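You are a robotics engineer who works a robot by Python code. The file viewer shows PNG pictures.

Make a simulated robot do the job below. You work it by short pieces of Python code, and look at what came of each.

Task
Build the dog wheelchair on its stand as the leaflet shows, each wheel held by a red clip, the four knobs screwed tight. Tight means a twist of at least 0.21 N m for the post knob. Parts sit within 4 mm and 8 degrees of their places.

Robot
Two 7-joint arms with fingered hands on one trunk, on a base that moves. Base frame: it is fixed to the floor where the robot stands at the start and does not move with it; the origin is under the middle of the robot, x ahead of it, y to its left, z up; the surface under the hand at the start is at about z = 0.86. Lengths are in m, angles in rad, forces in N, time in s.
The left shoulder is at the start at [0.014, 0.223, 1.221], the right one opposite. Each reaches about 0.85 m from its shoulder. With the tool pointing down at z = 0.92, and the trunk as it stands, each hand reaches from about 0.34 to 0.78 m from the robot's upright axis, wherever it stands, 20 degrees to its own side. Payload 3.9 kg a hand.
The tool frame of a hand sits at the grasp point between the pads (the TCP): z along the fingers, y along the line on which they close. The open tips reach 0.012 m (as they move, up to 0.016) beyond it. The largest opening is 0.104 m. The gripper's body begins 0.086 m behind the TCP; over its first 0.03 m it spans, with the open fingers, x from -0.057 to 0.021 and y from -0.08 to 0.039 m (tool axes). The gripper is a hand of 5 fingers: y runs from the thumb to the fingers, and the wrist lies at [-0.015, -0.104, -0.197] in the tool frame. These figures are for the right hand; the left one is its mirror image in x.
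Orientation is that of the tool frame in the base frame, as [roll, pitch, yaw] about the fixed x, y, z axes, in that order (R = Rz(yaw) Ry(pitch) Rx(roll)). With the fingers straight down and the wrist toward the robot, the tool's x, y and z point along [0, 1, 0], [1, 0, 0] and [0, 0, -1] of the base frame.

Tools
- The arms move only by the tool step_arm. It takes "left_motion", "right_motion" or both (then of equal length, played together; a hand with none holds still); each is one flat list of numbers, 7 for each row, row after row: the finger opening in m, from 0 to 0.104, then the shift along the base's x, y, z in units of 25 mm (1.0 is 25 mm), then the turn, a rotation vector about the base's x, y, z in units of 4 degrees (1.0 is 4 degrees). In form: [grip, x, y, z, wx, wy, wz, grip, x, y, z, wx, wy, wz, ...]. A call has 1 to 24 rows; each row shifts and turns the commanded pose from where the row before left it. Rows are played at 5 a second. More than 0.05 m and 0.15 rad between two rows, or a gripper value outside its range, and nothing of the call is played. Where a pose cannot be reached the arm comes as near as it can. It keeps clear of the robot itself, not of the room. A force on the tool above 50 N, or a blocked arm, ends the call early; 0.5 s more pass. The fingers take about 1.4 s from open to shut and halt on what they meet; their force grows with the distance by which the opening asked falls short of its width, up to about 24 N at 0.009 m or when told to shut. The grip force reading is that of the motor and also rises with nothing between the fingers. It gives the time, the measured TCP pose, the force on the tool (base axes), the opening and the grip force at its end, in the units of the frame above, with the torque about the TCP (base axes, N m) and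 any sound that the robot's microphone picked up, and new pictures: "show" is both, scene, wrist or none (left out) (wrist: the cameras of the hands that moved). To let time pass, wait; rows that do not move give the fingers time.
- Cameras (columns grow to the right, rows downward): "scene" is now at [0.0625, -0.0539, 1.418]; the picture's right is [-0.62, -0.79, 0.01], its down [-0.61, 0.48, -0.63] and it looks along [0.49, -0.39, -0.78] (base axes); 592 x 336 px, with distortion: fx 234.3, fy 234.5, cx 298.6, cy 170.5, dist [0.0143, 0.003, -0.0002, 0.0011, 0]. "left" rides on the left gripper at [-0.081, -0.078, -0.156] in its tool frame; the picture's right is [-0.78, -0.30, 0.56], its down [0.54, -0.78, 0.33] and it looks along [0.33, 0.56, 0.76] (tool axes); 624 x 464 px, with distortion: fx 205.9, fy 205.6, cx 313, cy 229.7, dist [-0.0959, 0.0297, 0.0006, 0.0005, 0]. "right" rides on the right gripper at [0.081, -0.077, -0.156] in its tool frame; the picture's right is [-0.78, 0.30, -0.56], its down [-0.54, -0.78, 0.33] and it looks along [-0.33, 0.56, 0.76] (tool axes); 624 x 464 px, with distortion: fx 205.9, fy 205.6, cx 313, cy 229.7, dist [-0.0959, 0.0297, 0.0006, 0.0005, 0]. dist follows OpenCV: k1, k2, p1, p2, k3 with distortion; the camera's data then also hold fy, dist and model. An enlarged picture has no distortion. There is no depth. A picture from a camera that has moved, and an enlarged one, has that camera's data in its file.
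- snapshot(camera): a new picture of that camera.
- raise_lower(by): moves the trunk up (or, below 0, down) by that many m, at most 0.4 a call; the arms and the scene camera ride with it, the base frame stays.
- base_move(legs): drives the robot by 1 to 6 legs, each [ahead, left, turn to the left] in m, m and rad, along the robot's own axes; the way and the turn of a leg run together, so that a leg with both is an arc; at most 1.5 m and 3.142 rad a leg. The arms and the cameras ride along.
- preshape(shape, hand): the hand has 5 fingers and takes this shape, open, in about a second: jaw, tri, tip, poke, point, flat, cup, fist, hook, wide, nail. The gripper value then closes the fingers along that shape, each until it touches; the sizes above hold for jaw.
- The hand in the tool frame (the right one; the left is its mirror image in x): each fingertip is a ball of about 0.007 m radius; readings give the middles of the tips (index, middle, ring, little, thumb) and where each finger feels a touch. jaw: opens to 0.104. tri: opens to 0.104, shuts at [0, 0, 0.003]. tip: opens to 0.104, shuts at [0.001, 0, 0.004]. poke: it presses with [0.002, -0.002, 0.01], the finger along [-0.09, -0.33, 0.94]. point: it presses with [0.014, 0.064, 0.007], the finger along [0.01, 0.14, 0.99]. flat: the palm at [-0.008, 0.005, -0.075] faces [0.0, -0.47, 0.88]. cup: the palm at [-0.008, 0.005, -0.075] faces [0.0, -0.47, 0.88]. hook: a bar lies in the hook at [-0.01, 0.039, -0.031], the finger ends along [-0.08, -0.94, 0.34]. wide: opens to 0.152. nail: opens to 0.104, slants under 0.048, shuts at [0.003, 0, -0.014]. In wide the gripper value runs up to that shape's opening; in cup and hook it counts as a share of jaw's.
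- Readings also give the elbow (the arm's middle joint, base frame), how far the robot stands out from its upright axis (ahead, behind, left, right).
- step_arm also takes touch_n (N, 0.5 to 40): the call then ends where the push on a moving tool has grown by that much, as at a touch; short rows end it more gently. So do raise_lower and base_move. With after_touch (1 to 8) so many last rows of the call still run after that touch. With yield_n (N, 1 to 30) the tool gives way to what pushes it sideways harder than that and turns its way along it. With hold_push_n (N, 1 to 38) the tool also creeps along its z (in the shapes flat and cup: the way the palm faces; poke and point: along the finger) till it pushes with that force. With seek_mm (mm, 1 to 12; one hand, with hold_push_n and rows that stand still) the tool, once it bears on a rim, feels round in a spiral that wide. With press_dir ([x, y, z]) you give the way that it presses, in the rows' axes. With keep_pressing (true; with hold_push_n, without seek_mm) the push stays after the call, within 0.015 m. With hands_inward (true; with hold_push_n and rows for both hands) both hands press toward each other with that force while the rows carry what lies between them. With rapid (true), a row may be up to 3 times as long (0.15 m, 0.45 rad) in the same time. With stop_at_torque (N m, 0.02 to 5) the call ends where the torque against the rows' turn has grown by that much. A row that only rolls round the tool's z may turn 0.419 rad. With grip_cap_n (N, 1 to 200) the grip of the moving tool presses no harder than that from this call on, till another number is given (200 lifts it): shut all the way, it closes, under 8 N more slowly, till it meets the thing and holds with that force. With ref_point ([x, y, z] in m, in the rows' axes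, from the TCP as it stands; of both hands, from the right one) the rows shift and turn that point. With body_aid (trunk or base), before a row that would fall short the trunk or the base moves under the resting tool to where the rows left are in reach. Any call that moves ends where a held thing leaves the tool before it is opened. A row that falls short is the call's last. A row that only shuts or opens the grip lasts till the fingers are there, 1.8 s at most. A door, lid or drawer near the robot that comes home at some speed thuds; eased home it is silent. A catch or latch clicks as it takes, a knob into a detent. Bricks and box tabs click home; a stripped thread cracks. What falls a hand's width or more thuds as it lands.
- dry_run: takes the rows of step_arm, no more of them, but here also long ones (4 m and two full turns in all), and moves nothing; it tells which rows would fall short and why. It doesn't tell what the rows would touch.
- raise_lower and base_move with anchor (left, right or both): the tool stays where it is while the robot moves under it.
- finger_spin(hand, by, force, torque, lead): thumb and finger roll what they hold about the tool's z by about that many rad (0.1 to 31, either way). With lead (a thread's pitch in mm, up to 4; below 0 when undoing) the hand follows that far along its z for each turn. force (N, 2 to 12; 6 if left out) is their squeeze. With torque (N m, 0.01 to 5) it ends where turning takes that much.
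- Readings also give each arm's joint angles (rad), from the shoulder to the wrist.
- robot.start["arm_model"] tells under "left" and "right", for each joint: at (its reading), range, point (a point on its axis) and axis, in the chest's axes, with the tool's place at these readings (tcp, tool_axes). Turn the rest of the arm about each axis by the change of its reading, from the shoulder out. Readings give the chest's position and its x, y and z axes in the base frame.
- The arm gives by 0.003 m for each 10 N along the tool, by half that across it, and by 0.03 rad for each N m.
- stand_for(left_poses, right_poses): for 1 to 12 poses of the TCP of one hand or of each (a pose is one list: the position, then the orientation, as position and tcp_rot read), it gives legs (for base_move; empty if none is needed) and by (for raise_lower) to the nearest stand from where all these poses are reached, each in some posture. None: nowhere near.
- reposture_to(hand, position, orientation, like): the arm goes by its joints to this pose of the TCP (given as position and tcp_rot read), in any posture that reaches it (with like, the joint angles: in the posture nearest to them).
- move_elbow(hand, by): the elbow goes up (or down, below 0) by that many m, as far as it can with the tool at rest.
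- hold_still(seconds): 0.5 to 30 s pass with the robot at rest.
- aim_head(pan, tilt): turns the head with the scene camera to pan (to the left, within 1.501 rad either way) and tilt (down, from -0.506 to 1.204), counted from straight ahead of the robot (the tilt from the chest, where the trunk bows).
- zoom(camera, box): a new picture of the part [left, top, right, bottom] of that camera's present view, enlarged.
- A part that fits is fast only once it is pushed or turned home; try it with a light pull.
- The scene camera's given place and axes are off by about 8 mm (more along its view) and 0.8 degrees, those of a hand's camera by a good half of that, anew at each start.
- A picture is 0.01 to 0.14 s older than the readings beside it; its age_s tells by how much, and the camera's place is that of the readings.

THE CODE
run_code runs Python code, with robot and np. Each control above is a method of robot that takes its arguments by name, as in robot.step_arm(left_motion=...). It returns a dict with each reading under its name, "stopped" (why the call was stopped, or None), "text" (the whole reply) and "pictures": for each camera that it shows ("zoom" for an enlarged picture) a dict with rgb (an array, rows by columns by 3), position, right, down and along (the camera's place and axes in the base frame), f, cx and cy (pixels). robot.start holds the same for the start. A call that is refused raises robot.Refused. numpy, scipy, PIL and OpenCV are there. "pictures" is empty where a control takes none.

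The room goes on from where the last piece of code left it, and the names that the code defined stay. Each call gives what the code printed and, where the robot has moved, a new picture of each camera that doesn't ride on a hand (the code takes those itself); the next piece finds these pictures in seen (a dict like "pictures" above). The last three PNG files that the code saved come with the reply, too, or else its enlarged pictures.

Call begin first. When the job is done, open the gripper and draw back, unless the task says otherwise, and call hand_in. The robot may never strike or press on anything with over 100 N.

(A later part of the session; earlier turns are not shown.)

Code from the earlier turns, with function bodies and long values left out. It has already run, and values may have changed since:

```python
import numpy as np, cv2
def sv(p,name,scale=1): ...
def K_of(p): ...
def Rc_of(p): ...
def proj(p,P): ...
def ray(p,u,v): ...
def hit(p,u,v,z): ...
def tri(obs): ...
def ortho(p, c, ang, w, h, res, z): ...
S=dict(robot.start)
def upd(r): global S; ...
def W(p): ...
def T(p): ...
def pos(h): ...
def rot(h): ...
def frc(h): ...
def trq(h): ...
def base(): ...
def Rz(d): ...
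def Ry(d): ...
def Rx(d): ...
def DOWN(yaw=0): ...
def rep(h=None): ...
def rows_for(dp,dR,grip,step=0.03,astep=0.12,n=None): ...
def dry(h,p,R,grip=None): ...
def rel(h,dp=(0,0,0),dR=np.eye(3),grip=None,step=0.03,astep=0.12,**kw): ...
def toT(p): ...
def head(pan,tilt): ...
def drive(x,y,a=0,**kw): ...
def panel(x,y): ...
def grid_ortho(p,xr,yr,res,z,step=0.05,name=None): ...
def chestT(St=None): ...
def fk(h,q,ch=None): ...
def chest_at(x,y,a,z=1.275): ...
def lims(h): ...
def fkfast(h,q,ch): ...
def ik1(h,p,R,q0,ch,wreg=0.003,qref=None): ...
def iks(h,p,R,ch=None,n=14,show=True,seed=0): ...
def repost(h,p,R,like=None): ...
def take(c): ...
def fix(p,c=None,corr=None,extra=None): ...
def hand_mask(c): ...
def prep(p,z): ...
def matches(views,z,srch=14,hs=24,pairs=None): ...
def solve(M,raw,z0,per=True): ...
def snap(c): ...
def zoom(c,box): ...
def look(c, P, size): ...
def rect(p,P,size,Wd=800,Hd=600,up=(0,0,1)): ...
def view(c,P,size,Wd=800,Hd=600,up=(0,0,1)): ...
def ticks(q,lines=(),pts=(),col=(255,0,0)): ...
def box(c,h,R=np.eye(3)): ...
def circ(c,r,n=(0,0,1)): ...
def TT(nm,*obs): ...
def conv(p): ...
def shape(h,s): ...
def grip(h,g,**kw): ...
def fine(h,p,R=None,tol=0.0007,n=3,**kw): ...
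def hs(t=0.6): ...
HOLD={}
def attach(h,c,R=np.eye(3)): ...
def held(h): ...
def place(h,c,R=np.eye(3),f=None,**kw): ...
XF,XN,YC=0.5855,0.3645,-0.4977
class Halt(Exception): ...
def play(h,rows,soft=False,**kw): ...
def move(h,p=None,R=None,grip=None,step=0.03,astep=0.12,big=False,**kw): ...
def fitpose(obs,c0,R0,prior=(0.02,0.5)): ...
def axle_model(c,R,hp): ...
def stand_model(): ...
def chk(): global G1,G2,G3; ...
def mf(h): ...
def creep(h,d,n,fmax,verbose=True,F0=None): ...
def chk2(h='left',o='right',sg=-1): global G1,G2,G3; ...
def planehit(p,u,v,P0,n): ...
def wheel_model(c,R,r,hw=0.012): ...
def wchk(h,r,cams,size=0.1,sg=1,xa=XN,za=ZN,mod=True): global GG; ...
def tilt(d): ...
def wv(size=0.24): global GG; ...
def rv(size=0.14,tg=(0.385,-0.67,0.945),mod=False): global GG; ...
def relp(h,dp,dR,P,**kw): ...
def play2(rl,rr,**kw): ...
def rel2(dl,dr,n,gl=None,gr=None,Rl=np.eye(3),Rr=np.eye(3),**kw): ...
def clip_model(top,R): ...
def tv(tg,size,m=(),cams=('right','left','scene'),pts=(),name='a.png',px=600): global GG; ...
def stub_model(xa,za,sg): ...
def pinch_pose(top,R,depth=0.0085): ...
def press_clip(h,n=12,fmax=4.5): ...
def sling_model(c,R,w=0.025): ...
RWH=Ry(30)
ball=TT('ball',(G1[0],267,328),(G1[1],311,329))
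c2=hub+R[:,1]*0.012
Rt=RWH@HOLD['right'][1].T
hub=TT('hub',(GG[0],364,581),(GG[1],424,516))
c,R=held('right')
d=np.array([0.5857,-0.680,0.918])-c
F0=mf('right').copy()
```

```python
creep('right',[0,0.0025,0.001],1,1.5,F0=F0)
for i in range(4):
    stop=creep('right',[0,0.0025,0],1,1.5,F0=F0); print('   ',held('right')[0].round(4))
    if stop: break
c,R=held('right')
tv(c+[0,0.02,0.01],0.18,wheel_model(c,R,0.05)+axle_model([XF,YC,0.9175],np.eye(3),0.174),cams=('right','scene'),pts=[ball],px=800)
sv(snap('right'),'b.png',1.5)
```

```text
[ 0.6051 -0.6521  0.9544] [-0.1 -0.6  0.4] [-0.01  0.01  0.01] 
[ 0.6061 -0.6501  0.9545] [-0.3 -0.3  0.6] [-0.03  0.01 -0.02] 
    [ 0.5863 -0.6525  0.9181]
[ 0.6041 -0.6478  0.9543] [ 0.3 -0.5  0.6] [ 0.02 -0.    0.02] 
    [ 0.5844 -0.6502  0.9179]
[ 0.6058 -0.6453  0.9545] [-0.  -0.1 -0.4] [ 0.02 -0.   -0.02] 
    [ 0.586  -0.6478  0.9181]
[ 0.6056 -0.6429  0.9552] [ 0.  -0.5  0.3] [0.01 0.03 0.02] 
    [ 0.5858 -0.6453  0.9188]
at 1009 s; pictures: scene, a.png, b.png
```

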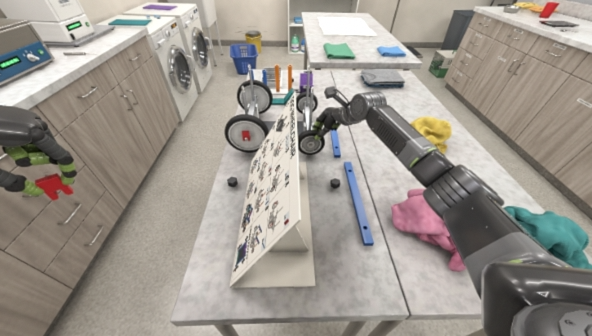

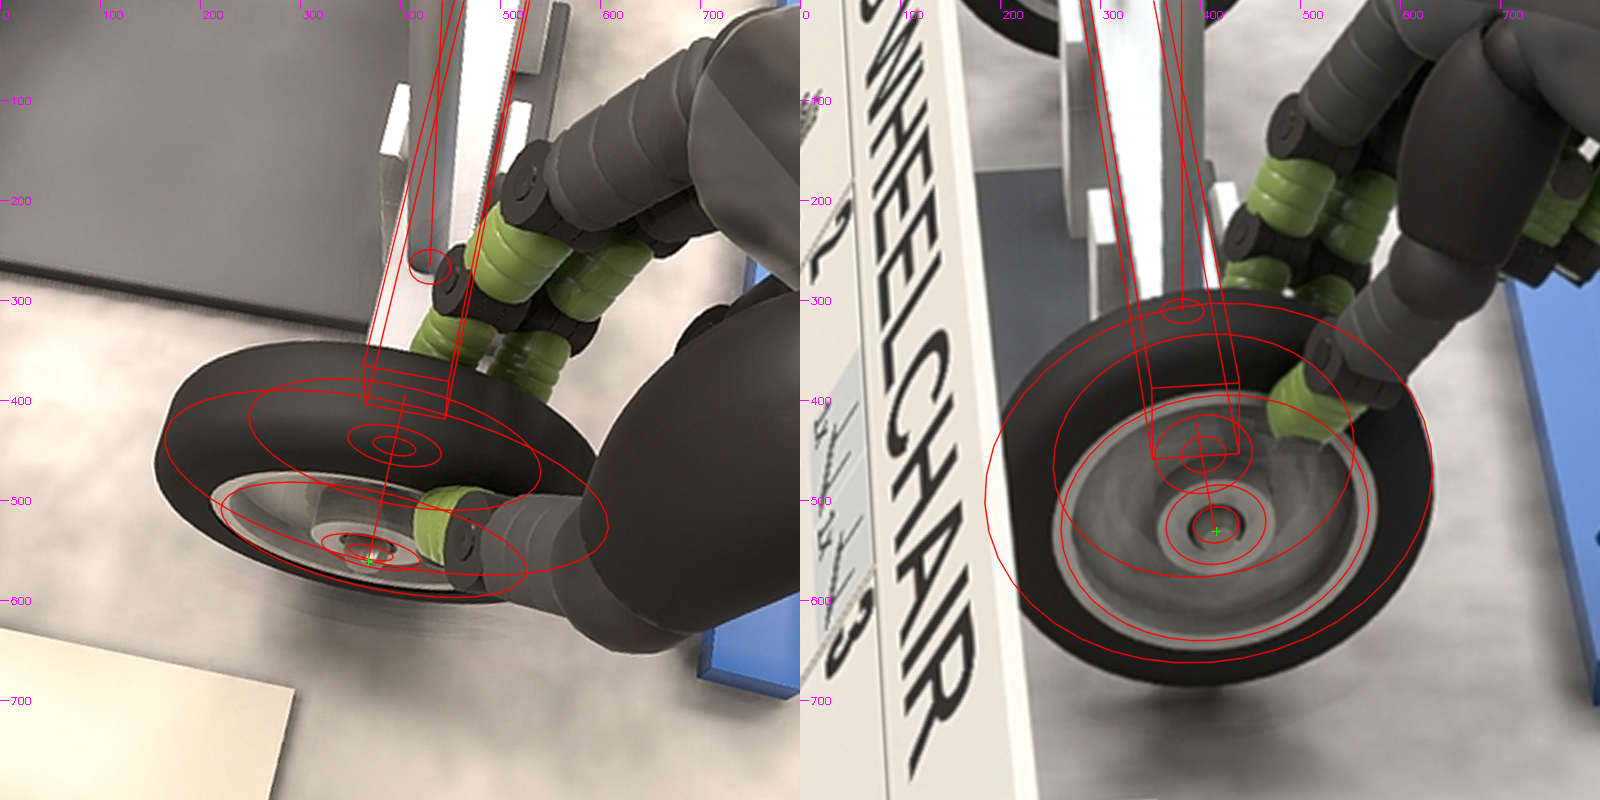

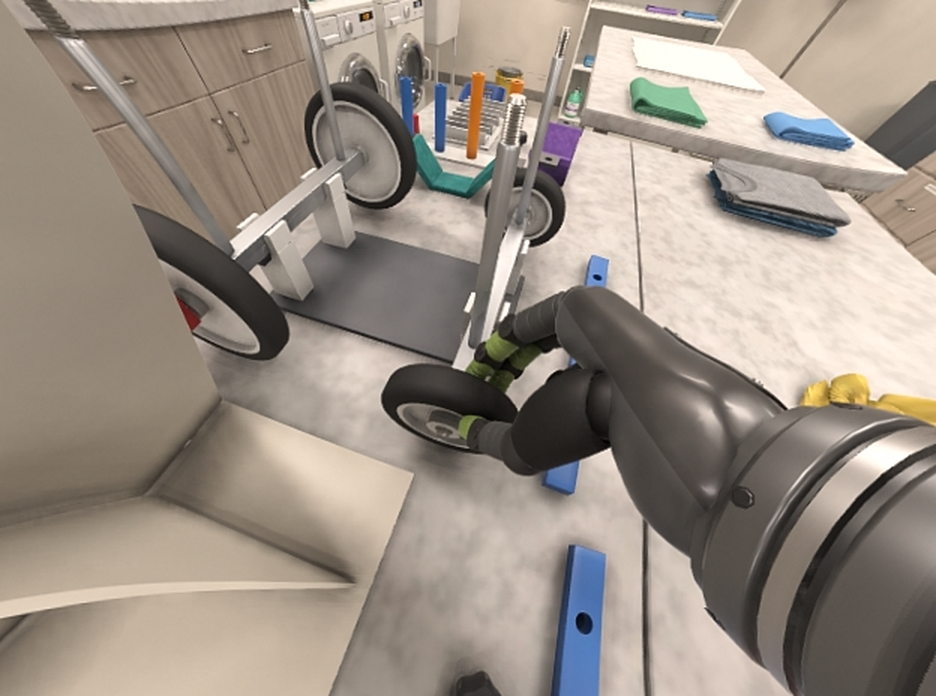

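```python
for i in range(9):
    stop=creep('right',[0,0.0025 if i<4 else 0.0015,0],1,1.8,F0=F0); print('   ',held('right')[0].round(4))
    if stop: break
c,R=held('right')
tv(c+[0,0.0,0.0],0.14,stub_model(XF,0.9175,-1)+axle_model([XF,YC,0.9175],np.eye(3),0.174),cams=('right','scene'),pts=[ball],px=800)
```

```text
[ 0.6061 -0.6404  0.9549] [ 0.2  0.1 -0.6] [ 0.03 -0.01  0.01] 
    [ 0.5863 -0.6428  0.9185]
[ 0.605  -0.6377  0.955 ] [ 0.1 -0.4  0. ] [ 0.02 -0.    0.  ] 
    [ 0.5853 -0.6401  0.9186]
[ 0.6043 -0.6358  0.9561] [ 0.5 -0.1 -0.2] [ 0.03 -0.02  0.01] 
    [ 0.5845 -0.6383  0.9197]
[ 0.605  -0.6326  0.9546] [ 0.6 -0.5  0.6] [-0.02  0.02  0.  ] 
    [ 0.5852 -0.635   0.9182]
[ 0.6057 -0.6327  0.9543] [ 0.5 -0.6  0.8] [-0.   -0.02 -0.01] 
    [ 0.5859 -0.6351  0.9179]
[ 0.6048 -0.6296  0.9549] [ 0.3 -0.7  0.5] [ 0.01 -0.02  0.02] 
    [ 0.585  -0.632   0.9185]
[ 0.606  -0.6285  0.9539] [ 0.3 -1.3  0.7] [-0.04  0.03  0.01] 
    [ 0.5862 -0.631   0.9175]
[ 0.6059 -0.6281  0.9541] [ 0.8 -3.   1.1] [-0.08 -0.02  0.02] 
    [ 0.5863 -0.6306  0.9176]
at 1016 s; pictures: scene, a.png
```

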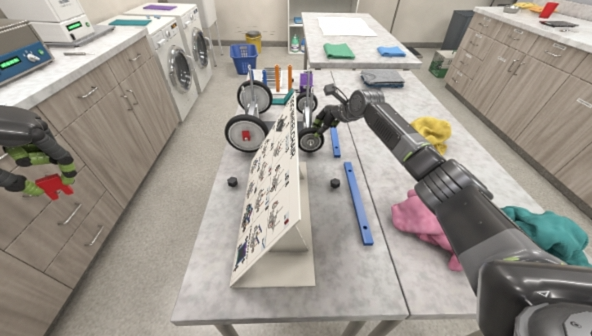

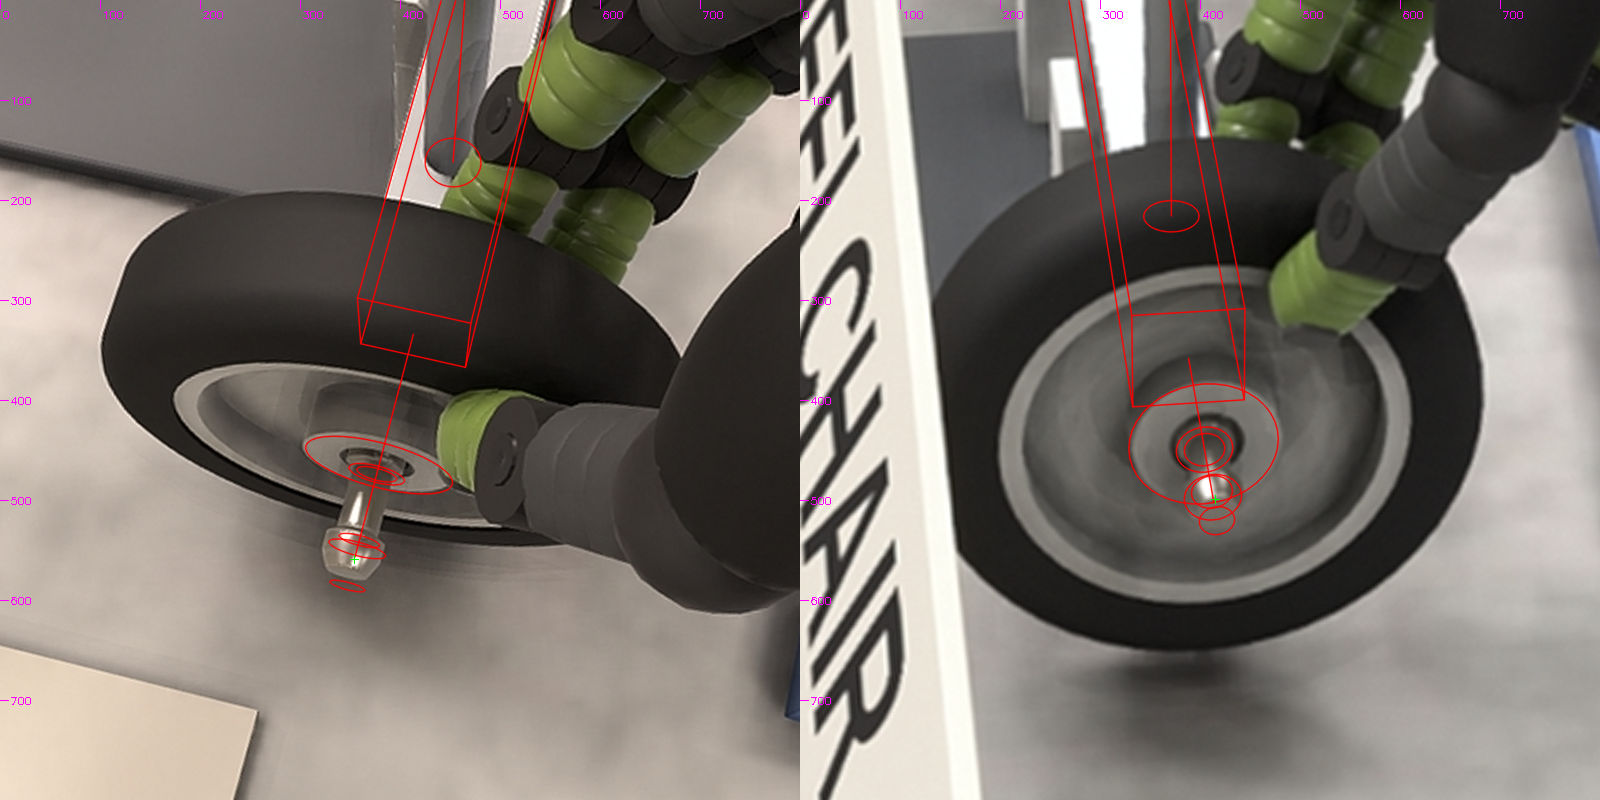

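```python
rel('right',[0,-0.001,0.0005])
grip('right',0.036); hs(0.5); rep('right')
u=-rot('right')[:,2]
rel('right',u*0.012+[0.004,0,0],step=0.006); rep('right')
rel('right',u*0.03,step=0.012)
rel('right',u*0.03+[0.02,-0.06,0.02])
rep('right')
tv([XF,YC-0.15,0.9175],0.12,stub_model(XF,0.9175,-1)+axle_model([XF,YC,0.9175],np.eye(3),0.174),cams=('right','scene'),pts=[ball],px=800)
c,R=held('left')
sv(np.hstack([ticks(view(k,c,0.09,600,600),clip_model(c,R)) for k in ('left','scene')]),'b.png')
print(c,R.round(2))
```

```text
right p [ 0.6061 -0.6281  0.954 ] y [-0.004  1.    -0.002] z [-0.501 -0.004 -0.865] F [0.4 0.1 0.1] M [-0.01 -0.01 -0.03] gap 0.0359 gf 0.0 el [ 0.82 -1.02  1.09]
{'left_mean force': [-0.14, 0.24, 0.07], 'left_touch': [[-0.0001, 0.0131, 0.0028], None, None, None, [0.0001, -0.0109, 0.0011]], 'right_mean force': [0.08, 0.03, 0.3]}
right p [ 0.6151 -0.6282  0.9652] y [-0.003  1.    -0.002] z [-0.504 -0.003 -0.864] F [0.5 0.8 0.1] M [-0.02  0.02 -0.01] gap 0.0359 gf 0.0 el [ 0.82 -1.02  1.09]
{'left_touch': [[-0.0002, 0.0131, 0.0037], None, None, None, [-0.0004, -0.0118, 0.0026]], "right joints allow a turn about the tool's z of": [1.222, -0.698]}
right p [ 0.6647 -0.688   1.0372] y [-0.003  1.    -0.004] z [-0.504 -0.005 -0.864] F [-0.  -0.5  0.4] M [ 0.01 -0.02 -0.01] gap 0.0359 gf 0.1 el [ 0.9  -1.05  1.11]
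{'left_touch': [[-0.0001, 0.0127, 0.0035], None, None, None, [0.0, -0.0116, 0.0028]], "right joints allow a turn about the tool's z of": [1.745, -1.222]}
[ 0.17257712 -1.05974905  1.1679    ] [[ 0.79 -0.61  0.  ]
 [ 0.61  0.79 -0.  ]
 [-0.    0.    1.  ]]
at 1022 s; pictures: scene, a.png, b.png
```

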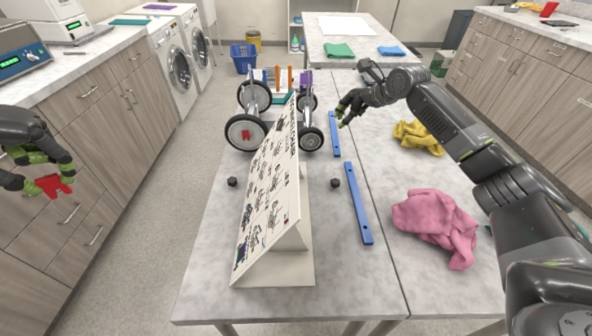

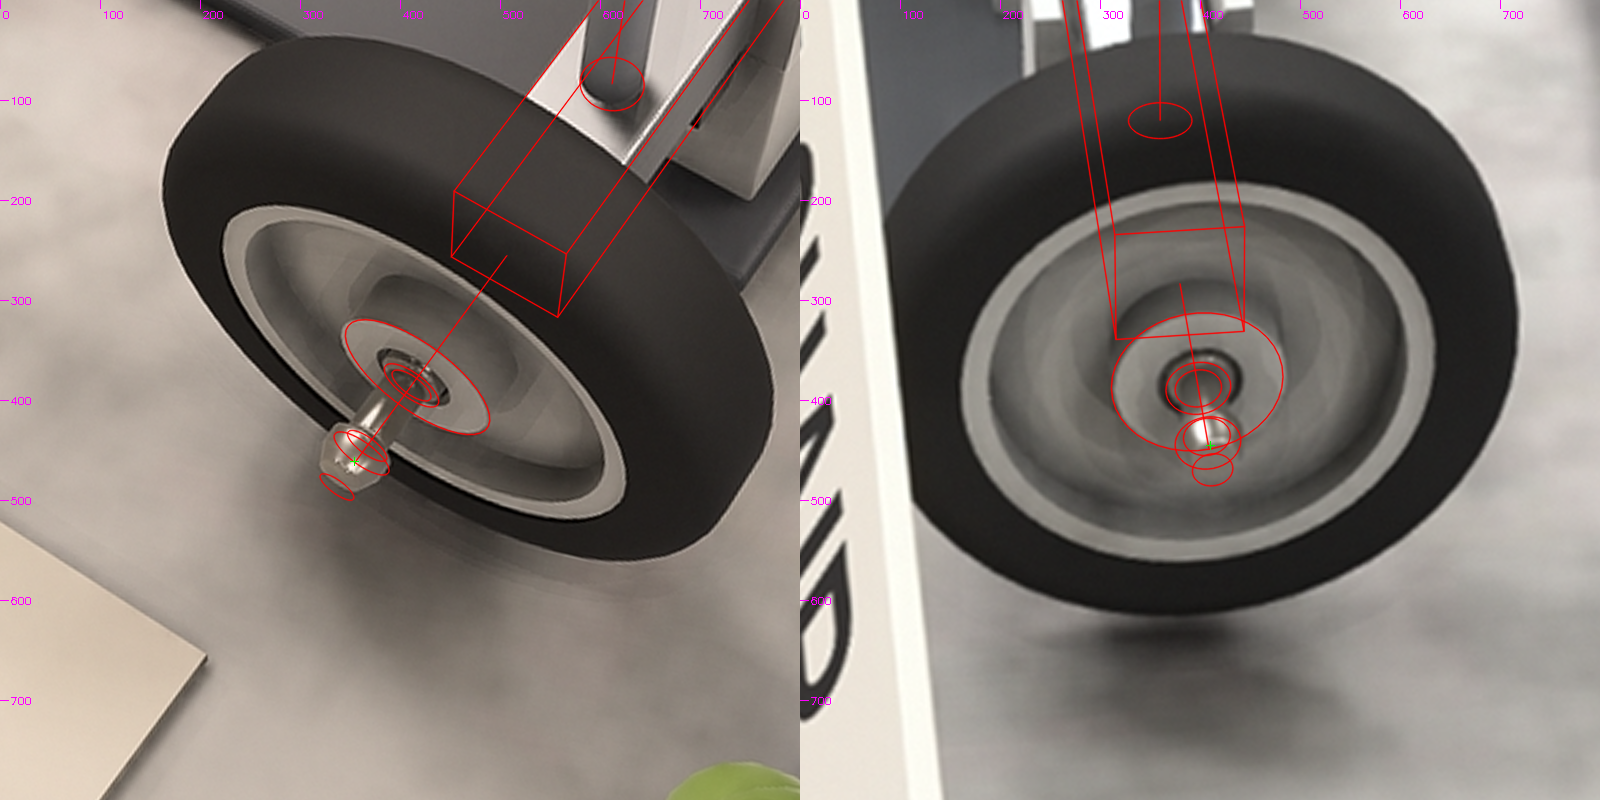

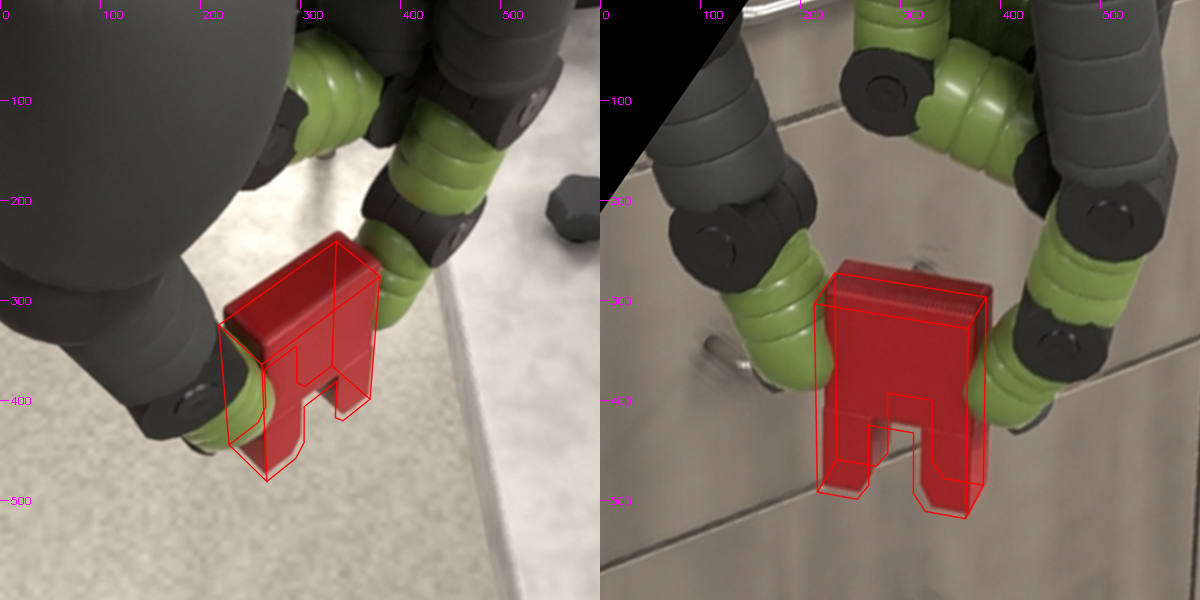

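```python
shape('right','tip')
move('right',[0.70,-0.80,1.0],DOWN(150),grip=0.05,astep=0.1)
rep('right'); print(S['right_joint angles'])
KN=np.array([0.657,-0.797,0.875])
tv(KN,0.07,cams=('right','scene'),pts=[KN],px=700)
g=view('right',KN,0.2,900,900)
grid_ortho(g,(0.627,0.687),(-0.827,-0.767),0.0001,0.883,0.01,'b.png')
for lam in(30,40,50):
    Rc=Rx(lam)@DOWN(180); print(lam,Rc[:,2].round(2))
    iks('right',[XF,YC-0.154,0.935],Rc,n=4)
```

```text
right p [ 0.7024 -0.7998  1.0006] y [-0.869  0.495  0.002] z [-0.001  0.002 -1.   ] F [0.6 0.7 0.3] M [-0.03  0.01 -0.03] gap 0.0505 gf 0.0 el [ 0.95 -1.09  1.12]
{'left_touch': [[0.0004, 0.0137, 0.0028], None, None, None, [-0.0001, -0.0103, 0.0027]], "right joints allow a turn about the tool's z of": [3.491, -2.443]}
[0.904, 1.098, -0.641, 1.585, 1.541, -1.271, -0.443]
30 [ 0.    0.5  -0.87]
m 0.93 [ 1.04  0.56 -0.64  0.96 -1.85  1.07  1.73] el [ 0.8  -1.02  1.07] wr [ 0.69 -0.74  1.11]
m 0.35 [ 1.08 -0.05  0.74  0.96  0.08 -1.5  -1.94] el [ 0.63 -1.03  1.06] wr [ 0.69 -0.74  1.11]
m 0.04 [ 1.81  0.55 -2.53  0.96  0.06  0.51  1.12] el [ 0.79 -0.99  1.25] wr [ 0.69 -0.74  1.11]
40 [ 0.    0.64 -0.77]
m 0.89 [ 0.9   0.59 -0.54  1.15 -1.97  0.95  1.72] el [ 0.81 -1.04  1.04] wr [ 0.69 -0.77  1.1 ]
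m 0.28 [ 0.97 -0.12  0.75  1.15  0.15 -1.44 -2.06] el [ 0.61 -1.05  1.03] wr [ 0.69 -0.77  1.1 ]
m 0.00 [ 1.85  0.6  -2.56  1.15  0.41  0.27  0.66] el [ 0.8  -0.99  1.26] wr [ 0.69 -0.77  1.1 ]
m 0.00 [ 1.83  0.62 -2.52  1.15 -2.86 -0.27 -2.39] el [ 0.81 -0.99  1.26] wr [ 0.69 -0.77  1.1 ]
50 [ 0.    0.77 -0.64]
m 0.82 [ 0.79  0.61 -0.51  1.27 -2.04  0.79  1.69] el [ 0.83 -1.06  1.02] wr [ 0.69 -0.79  1.07]
m 0.31 [ 0.82 -0.1   0.6   1.27  0.36 -1.32 -2.1 ] el [ 0.62 -1.08  0.99] wr [ 0.69 -0.79  1.07]
m 0.25 [ 1.74  0.74 -2.32  1.27  0.77  0.08 -0.  ] el [ 0.84 -1.    1.23] wr [ 0.69 -0.79  1.07]
m 0.00 [ 1.71  0.76 -2.25  1.27 -2.86 -0.06 -2.7 ] el [ 0.85 -1.    1.22] wr [ 0.69 -0.79  1.07]
at 1026 s; pictures: scene, a.png, b.png
```

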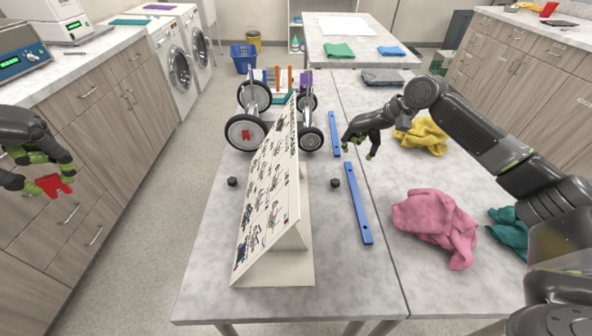

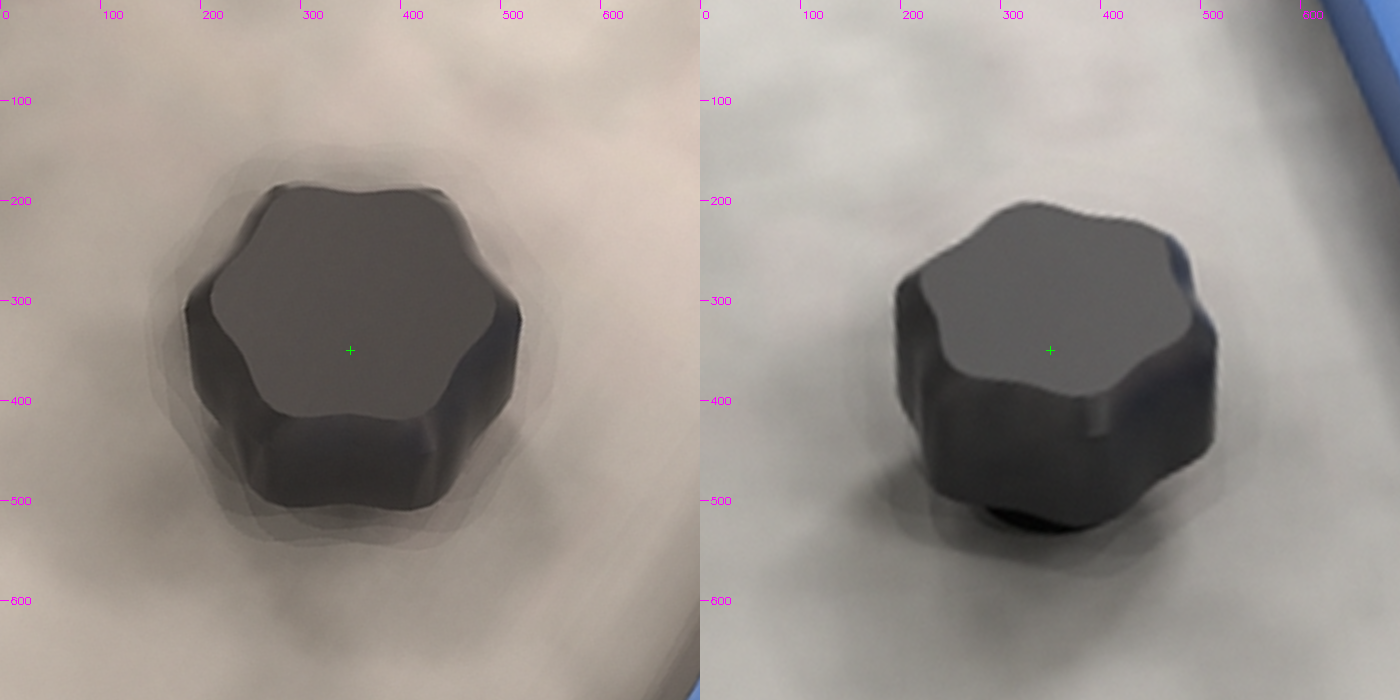

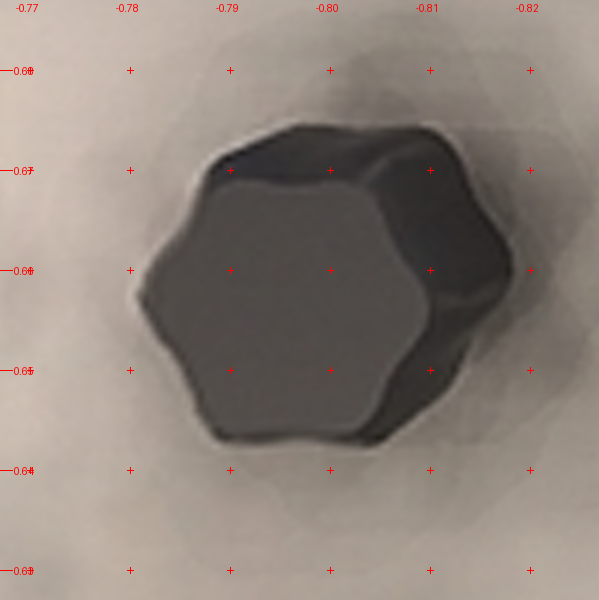

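```python
K4=TT('knob top',(GG[0],353,303),(GG[1],356,299))
def knob_model(top,R=np.eye(3)):
    top=np.array(top,float);L=[]
    for z_,r_ in[(0,0.0143),(-0.003,0.0168),(-0.018,0.0168)]:
        L.append([top+R@[r_*np.cos(a),r_*np.sin(a),z_] for a in np.radians(np.arange(30,391,60))])
    return L+circ(top+R@[0,0,-0.026],0.009,R[:,2])
Rk=DOWN(118)
move('right',K4+[0,0,0.04],Rk,grip=0.048)
fine('right',K4+[0,0,0.02],Rk)
tv(K4,0.09,knob_model(K4,Rz(-2)),cams=('right','scene'),pts=[pos('right')+rot('right')@np.array(S['right_fingertips'][i]) for i in(0,4)],px=700)
rep('right'); print(S['right_fingertips'])
```

```text
knob top [ 0.6571 -0.7963  0.8824] [8.6 8.5]
right p [ 0.6562 -0.796   0.9036] y [-0.47   0.883 -0.003] z [ 0.007  0.001 -1.   ] F [ 0.4 -0.9  1. ] M [0.01 0.01 0.  ] gap 0.0481 gf 0.1 el [ 0.93 -1.09  1.08]
{'left_touch': [[0.0, 0.0133, 0.0038], None, None, None, [-0.0008, -0.0109, 0.0017]], "right joints allow a turn about the tool's z of": [2.793, -2.967]}
[[0.0007, 0.0307, 0.0047], [-0.0092, -0.0031, -0.0473], [-0.0255, -0.0067, -0.0562], [-0.0368, -0.0087, -0.0625], [0.0001, -0.0312, 0.0033]]
at 1029 s; pictures: scene, a.png
```

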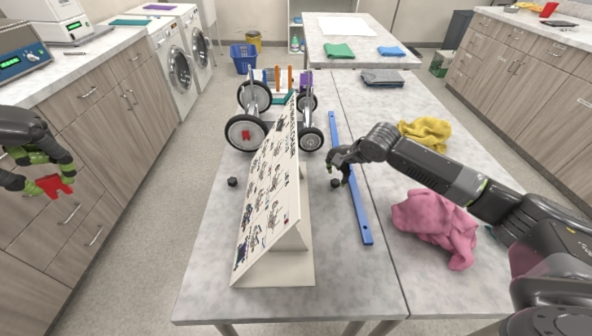

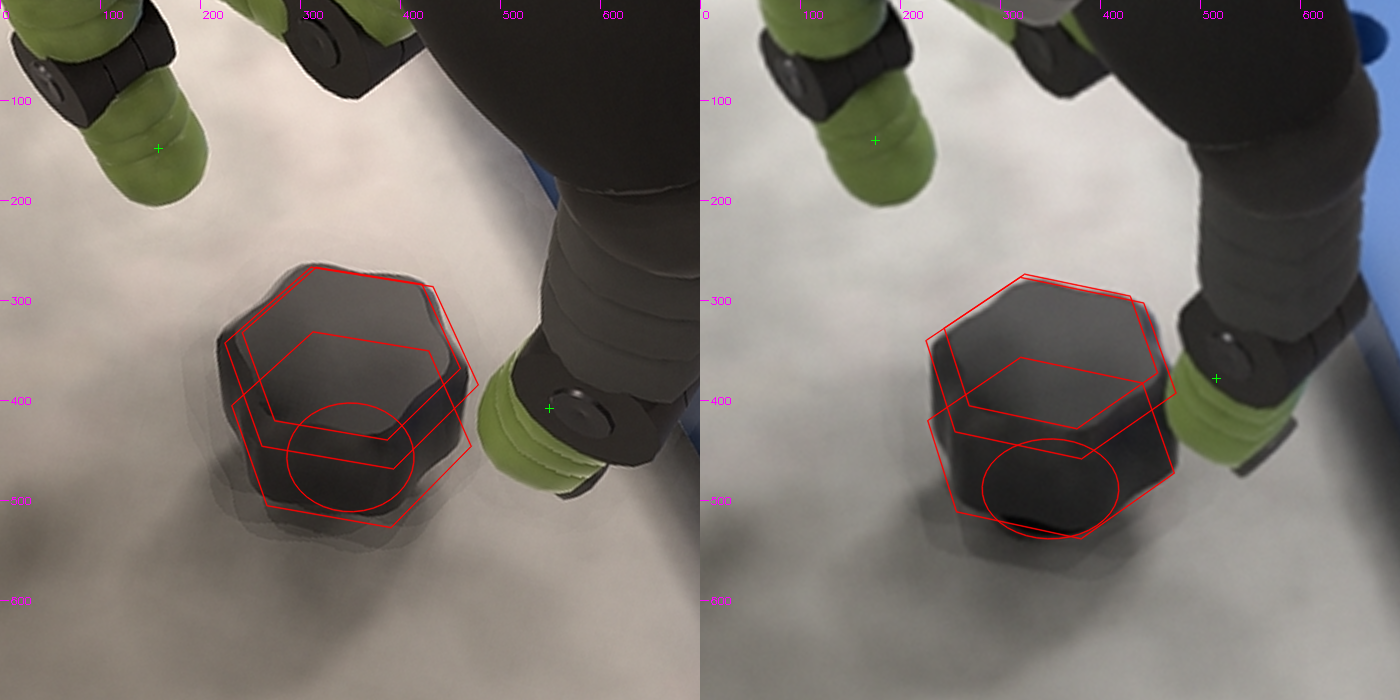

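```python
K4=np.array([0.6567,-0.7963,0.8828])
fine('right',K4+[0,0,-0.005],Rk,step=0.012); rep('right')
grip('right',0.018); hs(0.5); rep('right')
attach('right',K4,Rz(-2))
rel('right',[0,0,0.03],step=0.01); hs(0.6); print(mf('right'))
c,R=held('right'); tv(c,0.09,knob_model(c,R),cams=('right','scene'),px=600)
```

```text
right p [ 0.6575 -0.7967  0.877 ] y [-0.47   0.883 -0.003] z [-0.001 -0.004 -1.   ] F [-0.7  0.1 -0.2] M [-0.03  0.03  0.02] gap 0.0481 gf 0.1 el [ 0.93 -1.1   1.07]
{'left_touch': [[0.0002, 0.013, 0.0027], None, None, None, [0.0006, -0.0107, 0.0022]], "right joints allow a turn about the tool's z of": [2.967, -2.793]}
right p [ 0.6575 -0.7965  0.8771] y [-0.47   0.883 -0.002] z [-0.002 -0.003 -1.   ] F [1.2 0.3 0.4] M [-0.01 -0.03  0.  ] gap 0.0254 gf 9.2 el [ 0.93 -1.1   1.07]
{'left_mean force': [0.08, -0.11, -0.21], 'left_touch': [[-0.0002, 0.0129, 0.0027], None, None, None, [-0.0001, -0.0107, 0.0028]], 'right_mean force': [-0.04, -0.05, 0.1], 'right_touch': [[0.0007, 0.0146, 0.0037], None, None, None, [0.0022, -0.0162, 0.0027]]}
[ 0.19640776 -0.39575749 -0.46      ]
at 1035 s; pictures: scene, a.png
```

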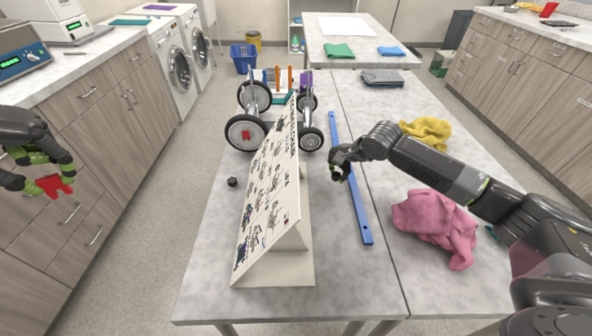

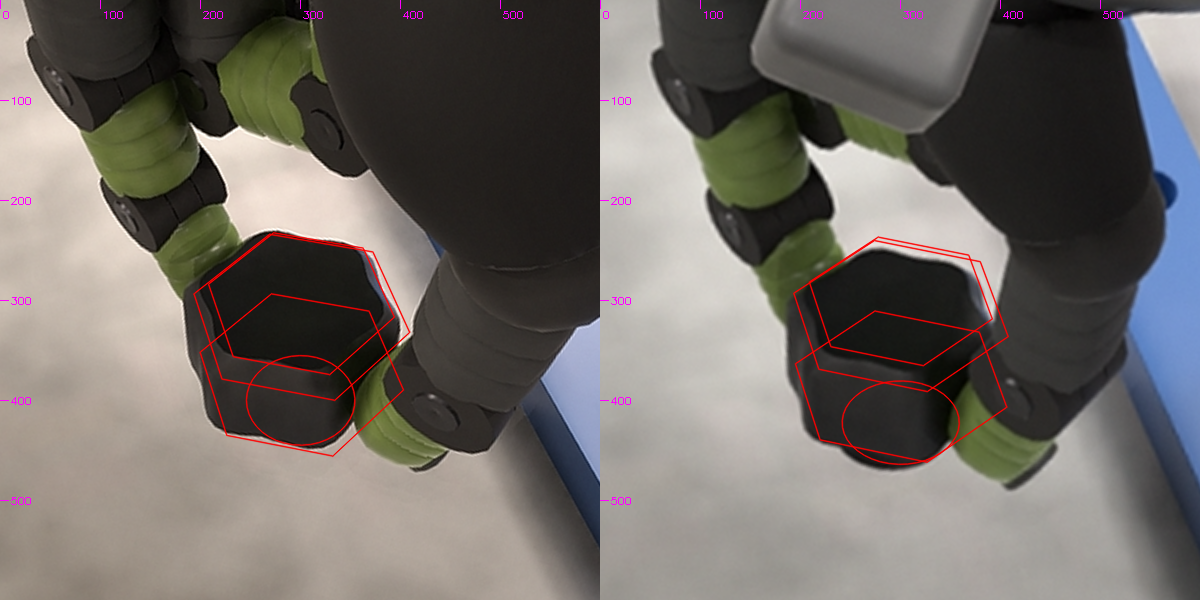

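```python
move('right',[0.68,-0.86,1.05],DOWN(150))
drive(0.51,-1.60,90)
move('right',[0.62,-1.17,1.05],DOWN(170))
print(S['right_joint angles'],S['left_joint angles'])
drive(0.88,-1.58,90)
rep()
p=head(0,0.85); sv(p,'a.png',2)
grid_ortho(p,(0.5,1.3),(-1.3,-0.8),0.0008,0.859,0.05,'b.png')
```

```text
base [ 0.516 -1.6    1.566] None
[1.14, 0.667, -0.817, 1.831, 1.576, -1.494, -0.382] [1.197, 0.813, -0.456, 1.806, 1.709, -1.813, -0.302]
base [ 0.873 -1.581  1.566] None
left p [ 0.6527 -1.1614  1.1613] y [ 0.944  0.33  -0.002] z [-0.001 -0.002 -1.   ] F [ 0.3  0.1 -0.1] M [0.   0.   0.01] gap 0.0196 gf 24.3 el [ 0.42 -1.34  1.13]
right p [ 0.9786 -1.1481  1.0494] y [-0.985  0.172  0.   ] z [-0.001 -0.005 -1.   ] F [-0.4  0.  -1. ] M [ 0.    0.   -0.02] gap 0.0279 gf 10.8 el [ 1.29 -1.32  1.1 ]
{'left_touch': [[0.0, 0.0133, 0.0034], None, None, None, [-0.0005, -0.011, 0.0014]], 'right_touch': [[0.001, 0.0148, 0.0029], None, None, None, [0.0001, -0.0166, 0.0032]]}
at 1047 s; pictures: scene, a.png, b.png
```

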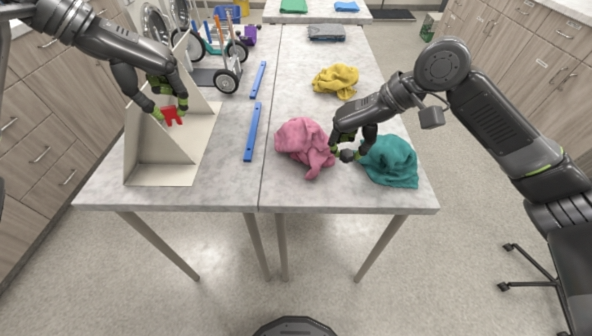

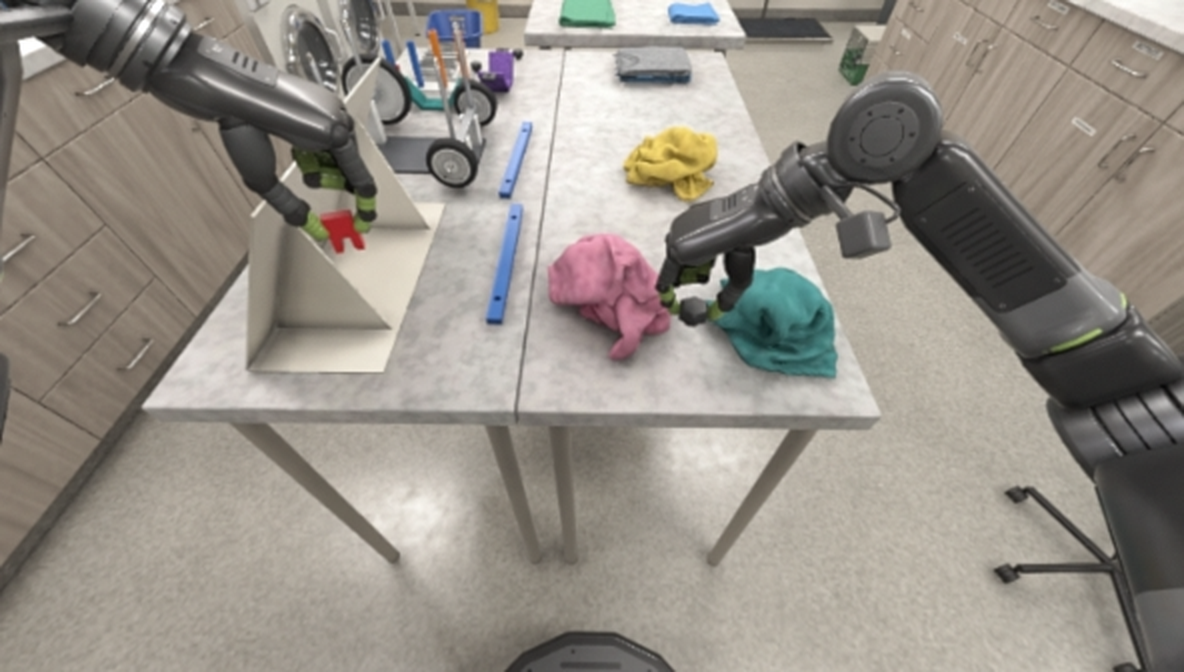

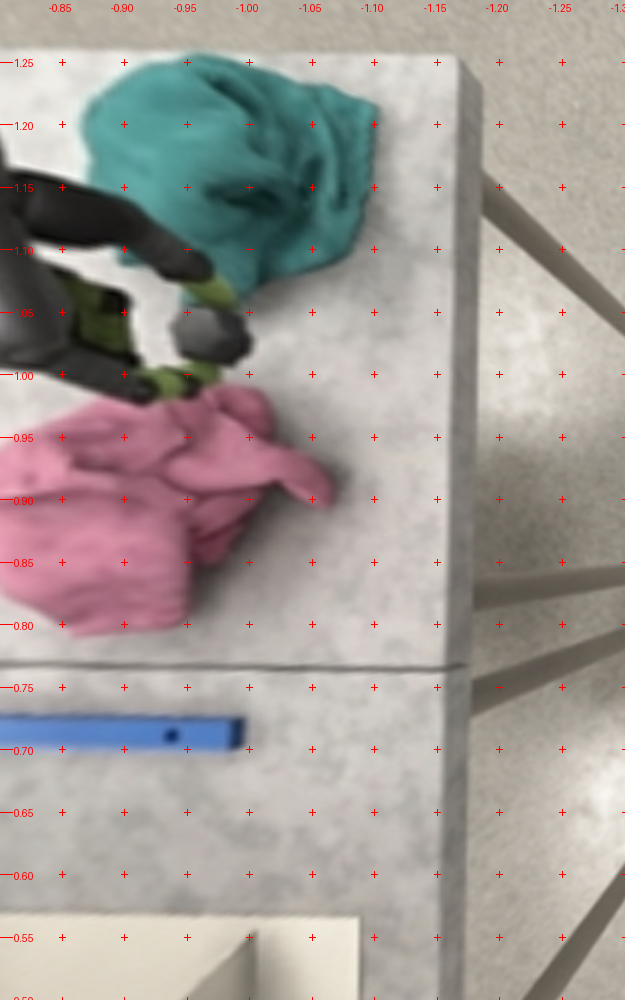

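```python
def setdown(h,fz=1.0,n=10,d=0.0012):
    hs(0.6); F0=mf(h).copy()
    for i in range(n):
        if creep(h,[0,0,-d],1,fz,F0=F0): break
    print('held at',held(h)[0].round(4))
move('right',[1.00,-1.11,0.92],DOWN(178))
fine('right',[1.00,-1.11,0.8805],DOWN(178),step=0.012)
setdown('right')
grip('right',0.05); rel('right',[0,0,0.06],step=0.015)
KN4=held('right')[0]-[0,0,0.06]; RK4=held('right')[1]
move('right',[1.08,-1.17,1.03],DOWN(170))
c,R=held('left'); attach('left',c+R@[0.0005,0,0.0015],R)
move('left',[0.80,-1.15,1.12],DOWN(0))
place('left',[0.83,-1.09,0.93],np.eye(3))
place('left',[0.83,-1.09,0.8975],np.eye(3),f=fine,step=0.012)
c,R=held('left'); tv(c-[0,0,0.015],0.08,clip_model(c,R),cams=('left','right','scene'))
rep()
```

```text
[ 1.0006 -1.1103  0.8797] [ 0.  -0.  -0.2] [ 0.02  0.03 -0.01] 
[ 0.9986 -1.1099  0.8774] [-0.2  0.1 -0.2] [ 0.02 -0.   -0.01] 
[ 1.0016 -1.1102  0.8763] [-0.3  0.1 -0.5] [ 0.   -0.01  0.  ] 
[ 1.0001 -1.1101  0.8763] [ 0.3 -0.3  0.3] [0. 0. 0.] 
[ 0.9991 -1.1103  0.8759] [0.3 0.1 2.4] [0.01 0.   0.02] 
held at [ 0.9986 -1.111   0.8816]
left p [ 0.8305 -1.0897  0.891 ] y [ 1.    -0.001 -0.002] z [-0.002  0.    -1.   ] F [-0.8 -1.4  0.4] M [ 0.   -0.01 -0.05] gap 0.0201 gf 23.9 el [ 0.54 -1.31  1.03]
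right p [ 1.0805 -1.169   1.0296] y [-0.986  0.168 -0.002] z [ 0.002 -0.    -1.   ] F [ 1.  -0.5 -0.4] M [ 0.02 -0.02  0.01] gap 0.0497 gf 0.1 el [ 1.36 -1.39  1.11]
{'left_touch': [[-0.0002, 0.0129, 0.0028], None, None, None, [-0.0005, -0.0116, 0.0022]], "left joints allow a turn about the tool's z of": [2.094, -2.269]}
at 1067 s; pictures: scene, a.png
```

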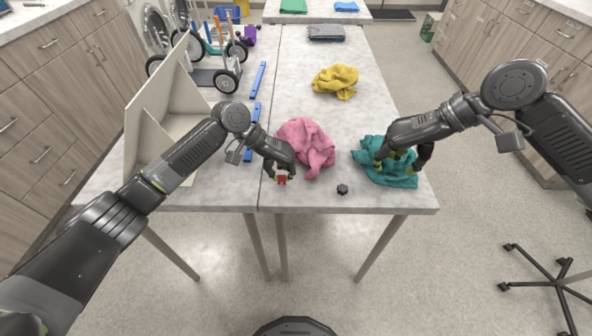

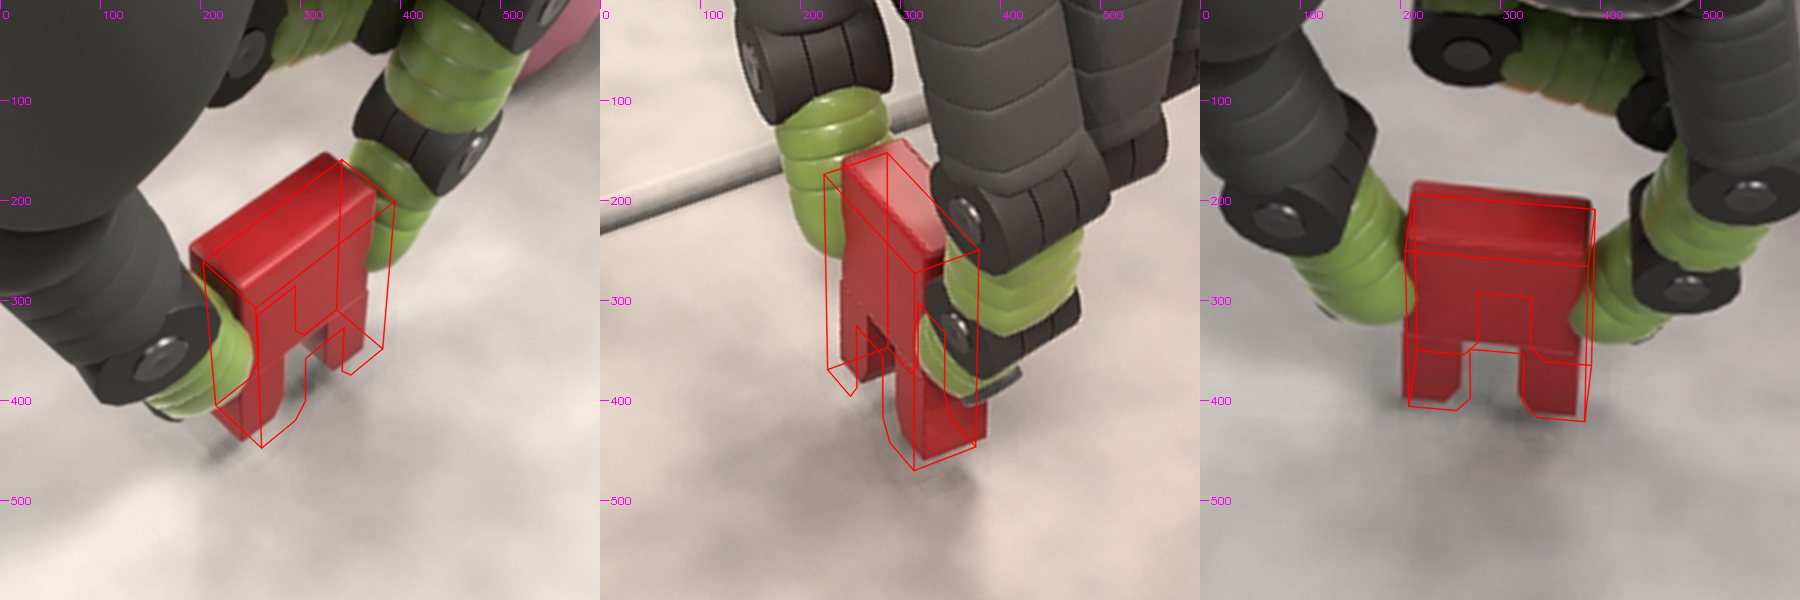

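```python
setdown('left',fz=1.0)
for g in (0.018,0.024,0.030,0.045): grip('left',g)
hs(0.5)
rel('left',[0,0,0.03],step=0.01)
cA=np.array([0.83,-1.088,0.893])
move('left',[0.74,-1.16,1.03],DOWN(10))
move('right',[0.88,-1.13,0.99],Rx(30)@DOWN(180))
tv(cA-[0,0,0.015],0.07,clip_model(cA,np.eye(3)),cams=('left','right','scene'))
rep(); print(S['right_joint angles'])
```

```text
[ 0.8305 -1.0894  0.8888] [-0.2  0.2 -0.2] [-0.02  0.02 -0.01] 
[ 0.8298 -1.0891  0.8879] [-0.2 -0.  -0. ] [-0.01  0.02  0.01] 
[ 0.8317 -1.0891  0.887 ] [-0.1 -0.1 -0.1] [-0.01 -0.    0.  ] 
[ 0.8308 -1.0894  0.8854] [ 0.1 -0.1  0.2] [-0.08  0.    0.03] 
[ 0.8307 -1.0894  0.8851] [-0.1  0.   2. ] [0.03 0.01 0.03] 
held at [ 0.8317 -1.0904  0.8926]
left p [ 0.7413 -1.1597  1.0295] y [0.986 0.164 0.004] z [ 0.004  0.001 -1.   ] F [ 0.5 -0.4  0. ] M [0.01 0.01 0.  ] gap 0.0453 gf 0.0 el [ 0.44 -1.35  1.08]
right p [ 0.8771 -1.1302  0.9903] y [-1.     0.001 -0.006] z [ 0.006  0.501 -0.865] F [-0.6  0.3 -0.4] M [ 0.01 -0.04 -0.02] gap 0.0497 gf 0.0 el [ 1.24 -1.32  1.05]
{"right joints allow a turn about the tool's z of": [2.094, -3.316]}
[0.995, 0.506, -0.993, 2.025, 0.96, -1.227, -0.485]
at 1081 s; pictures: scene, a.png
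```

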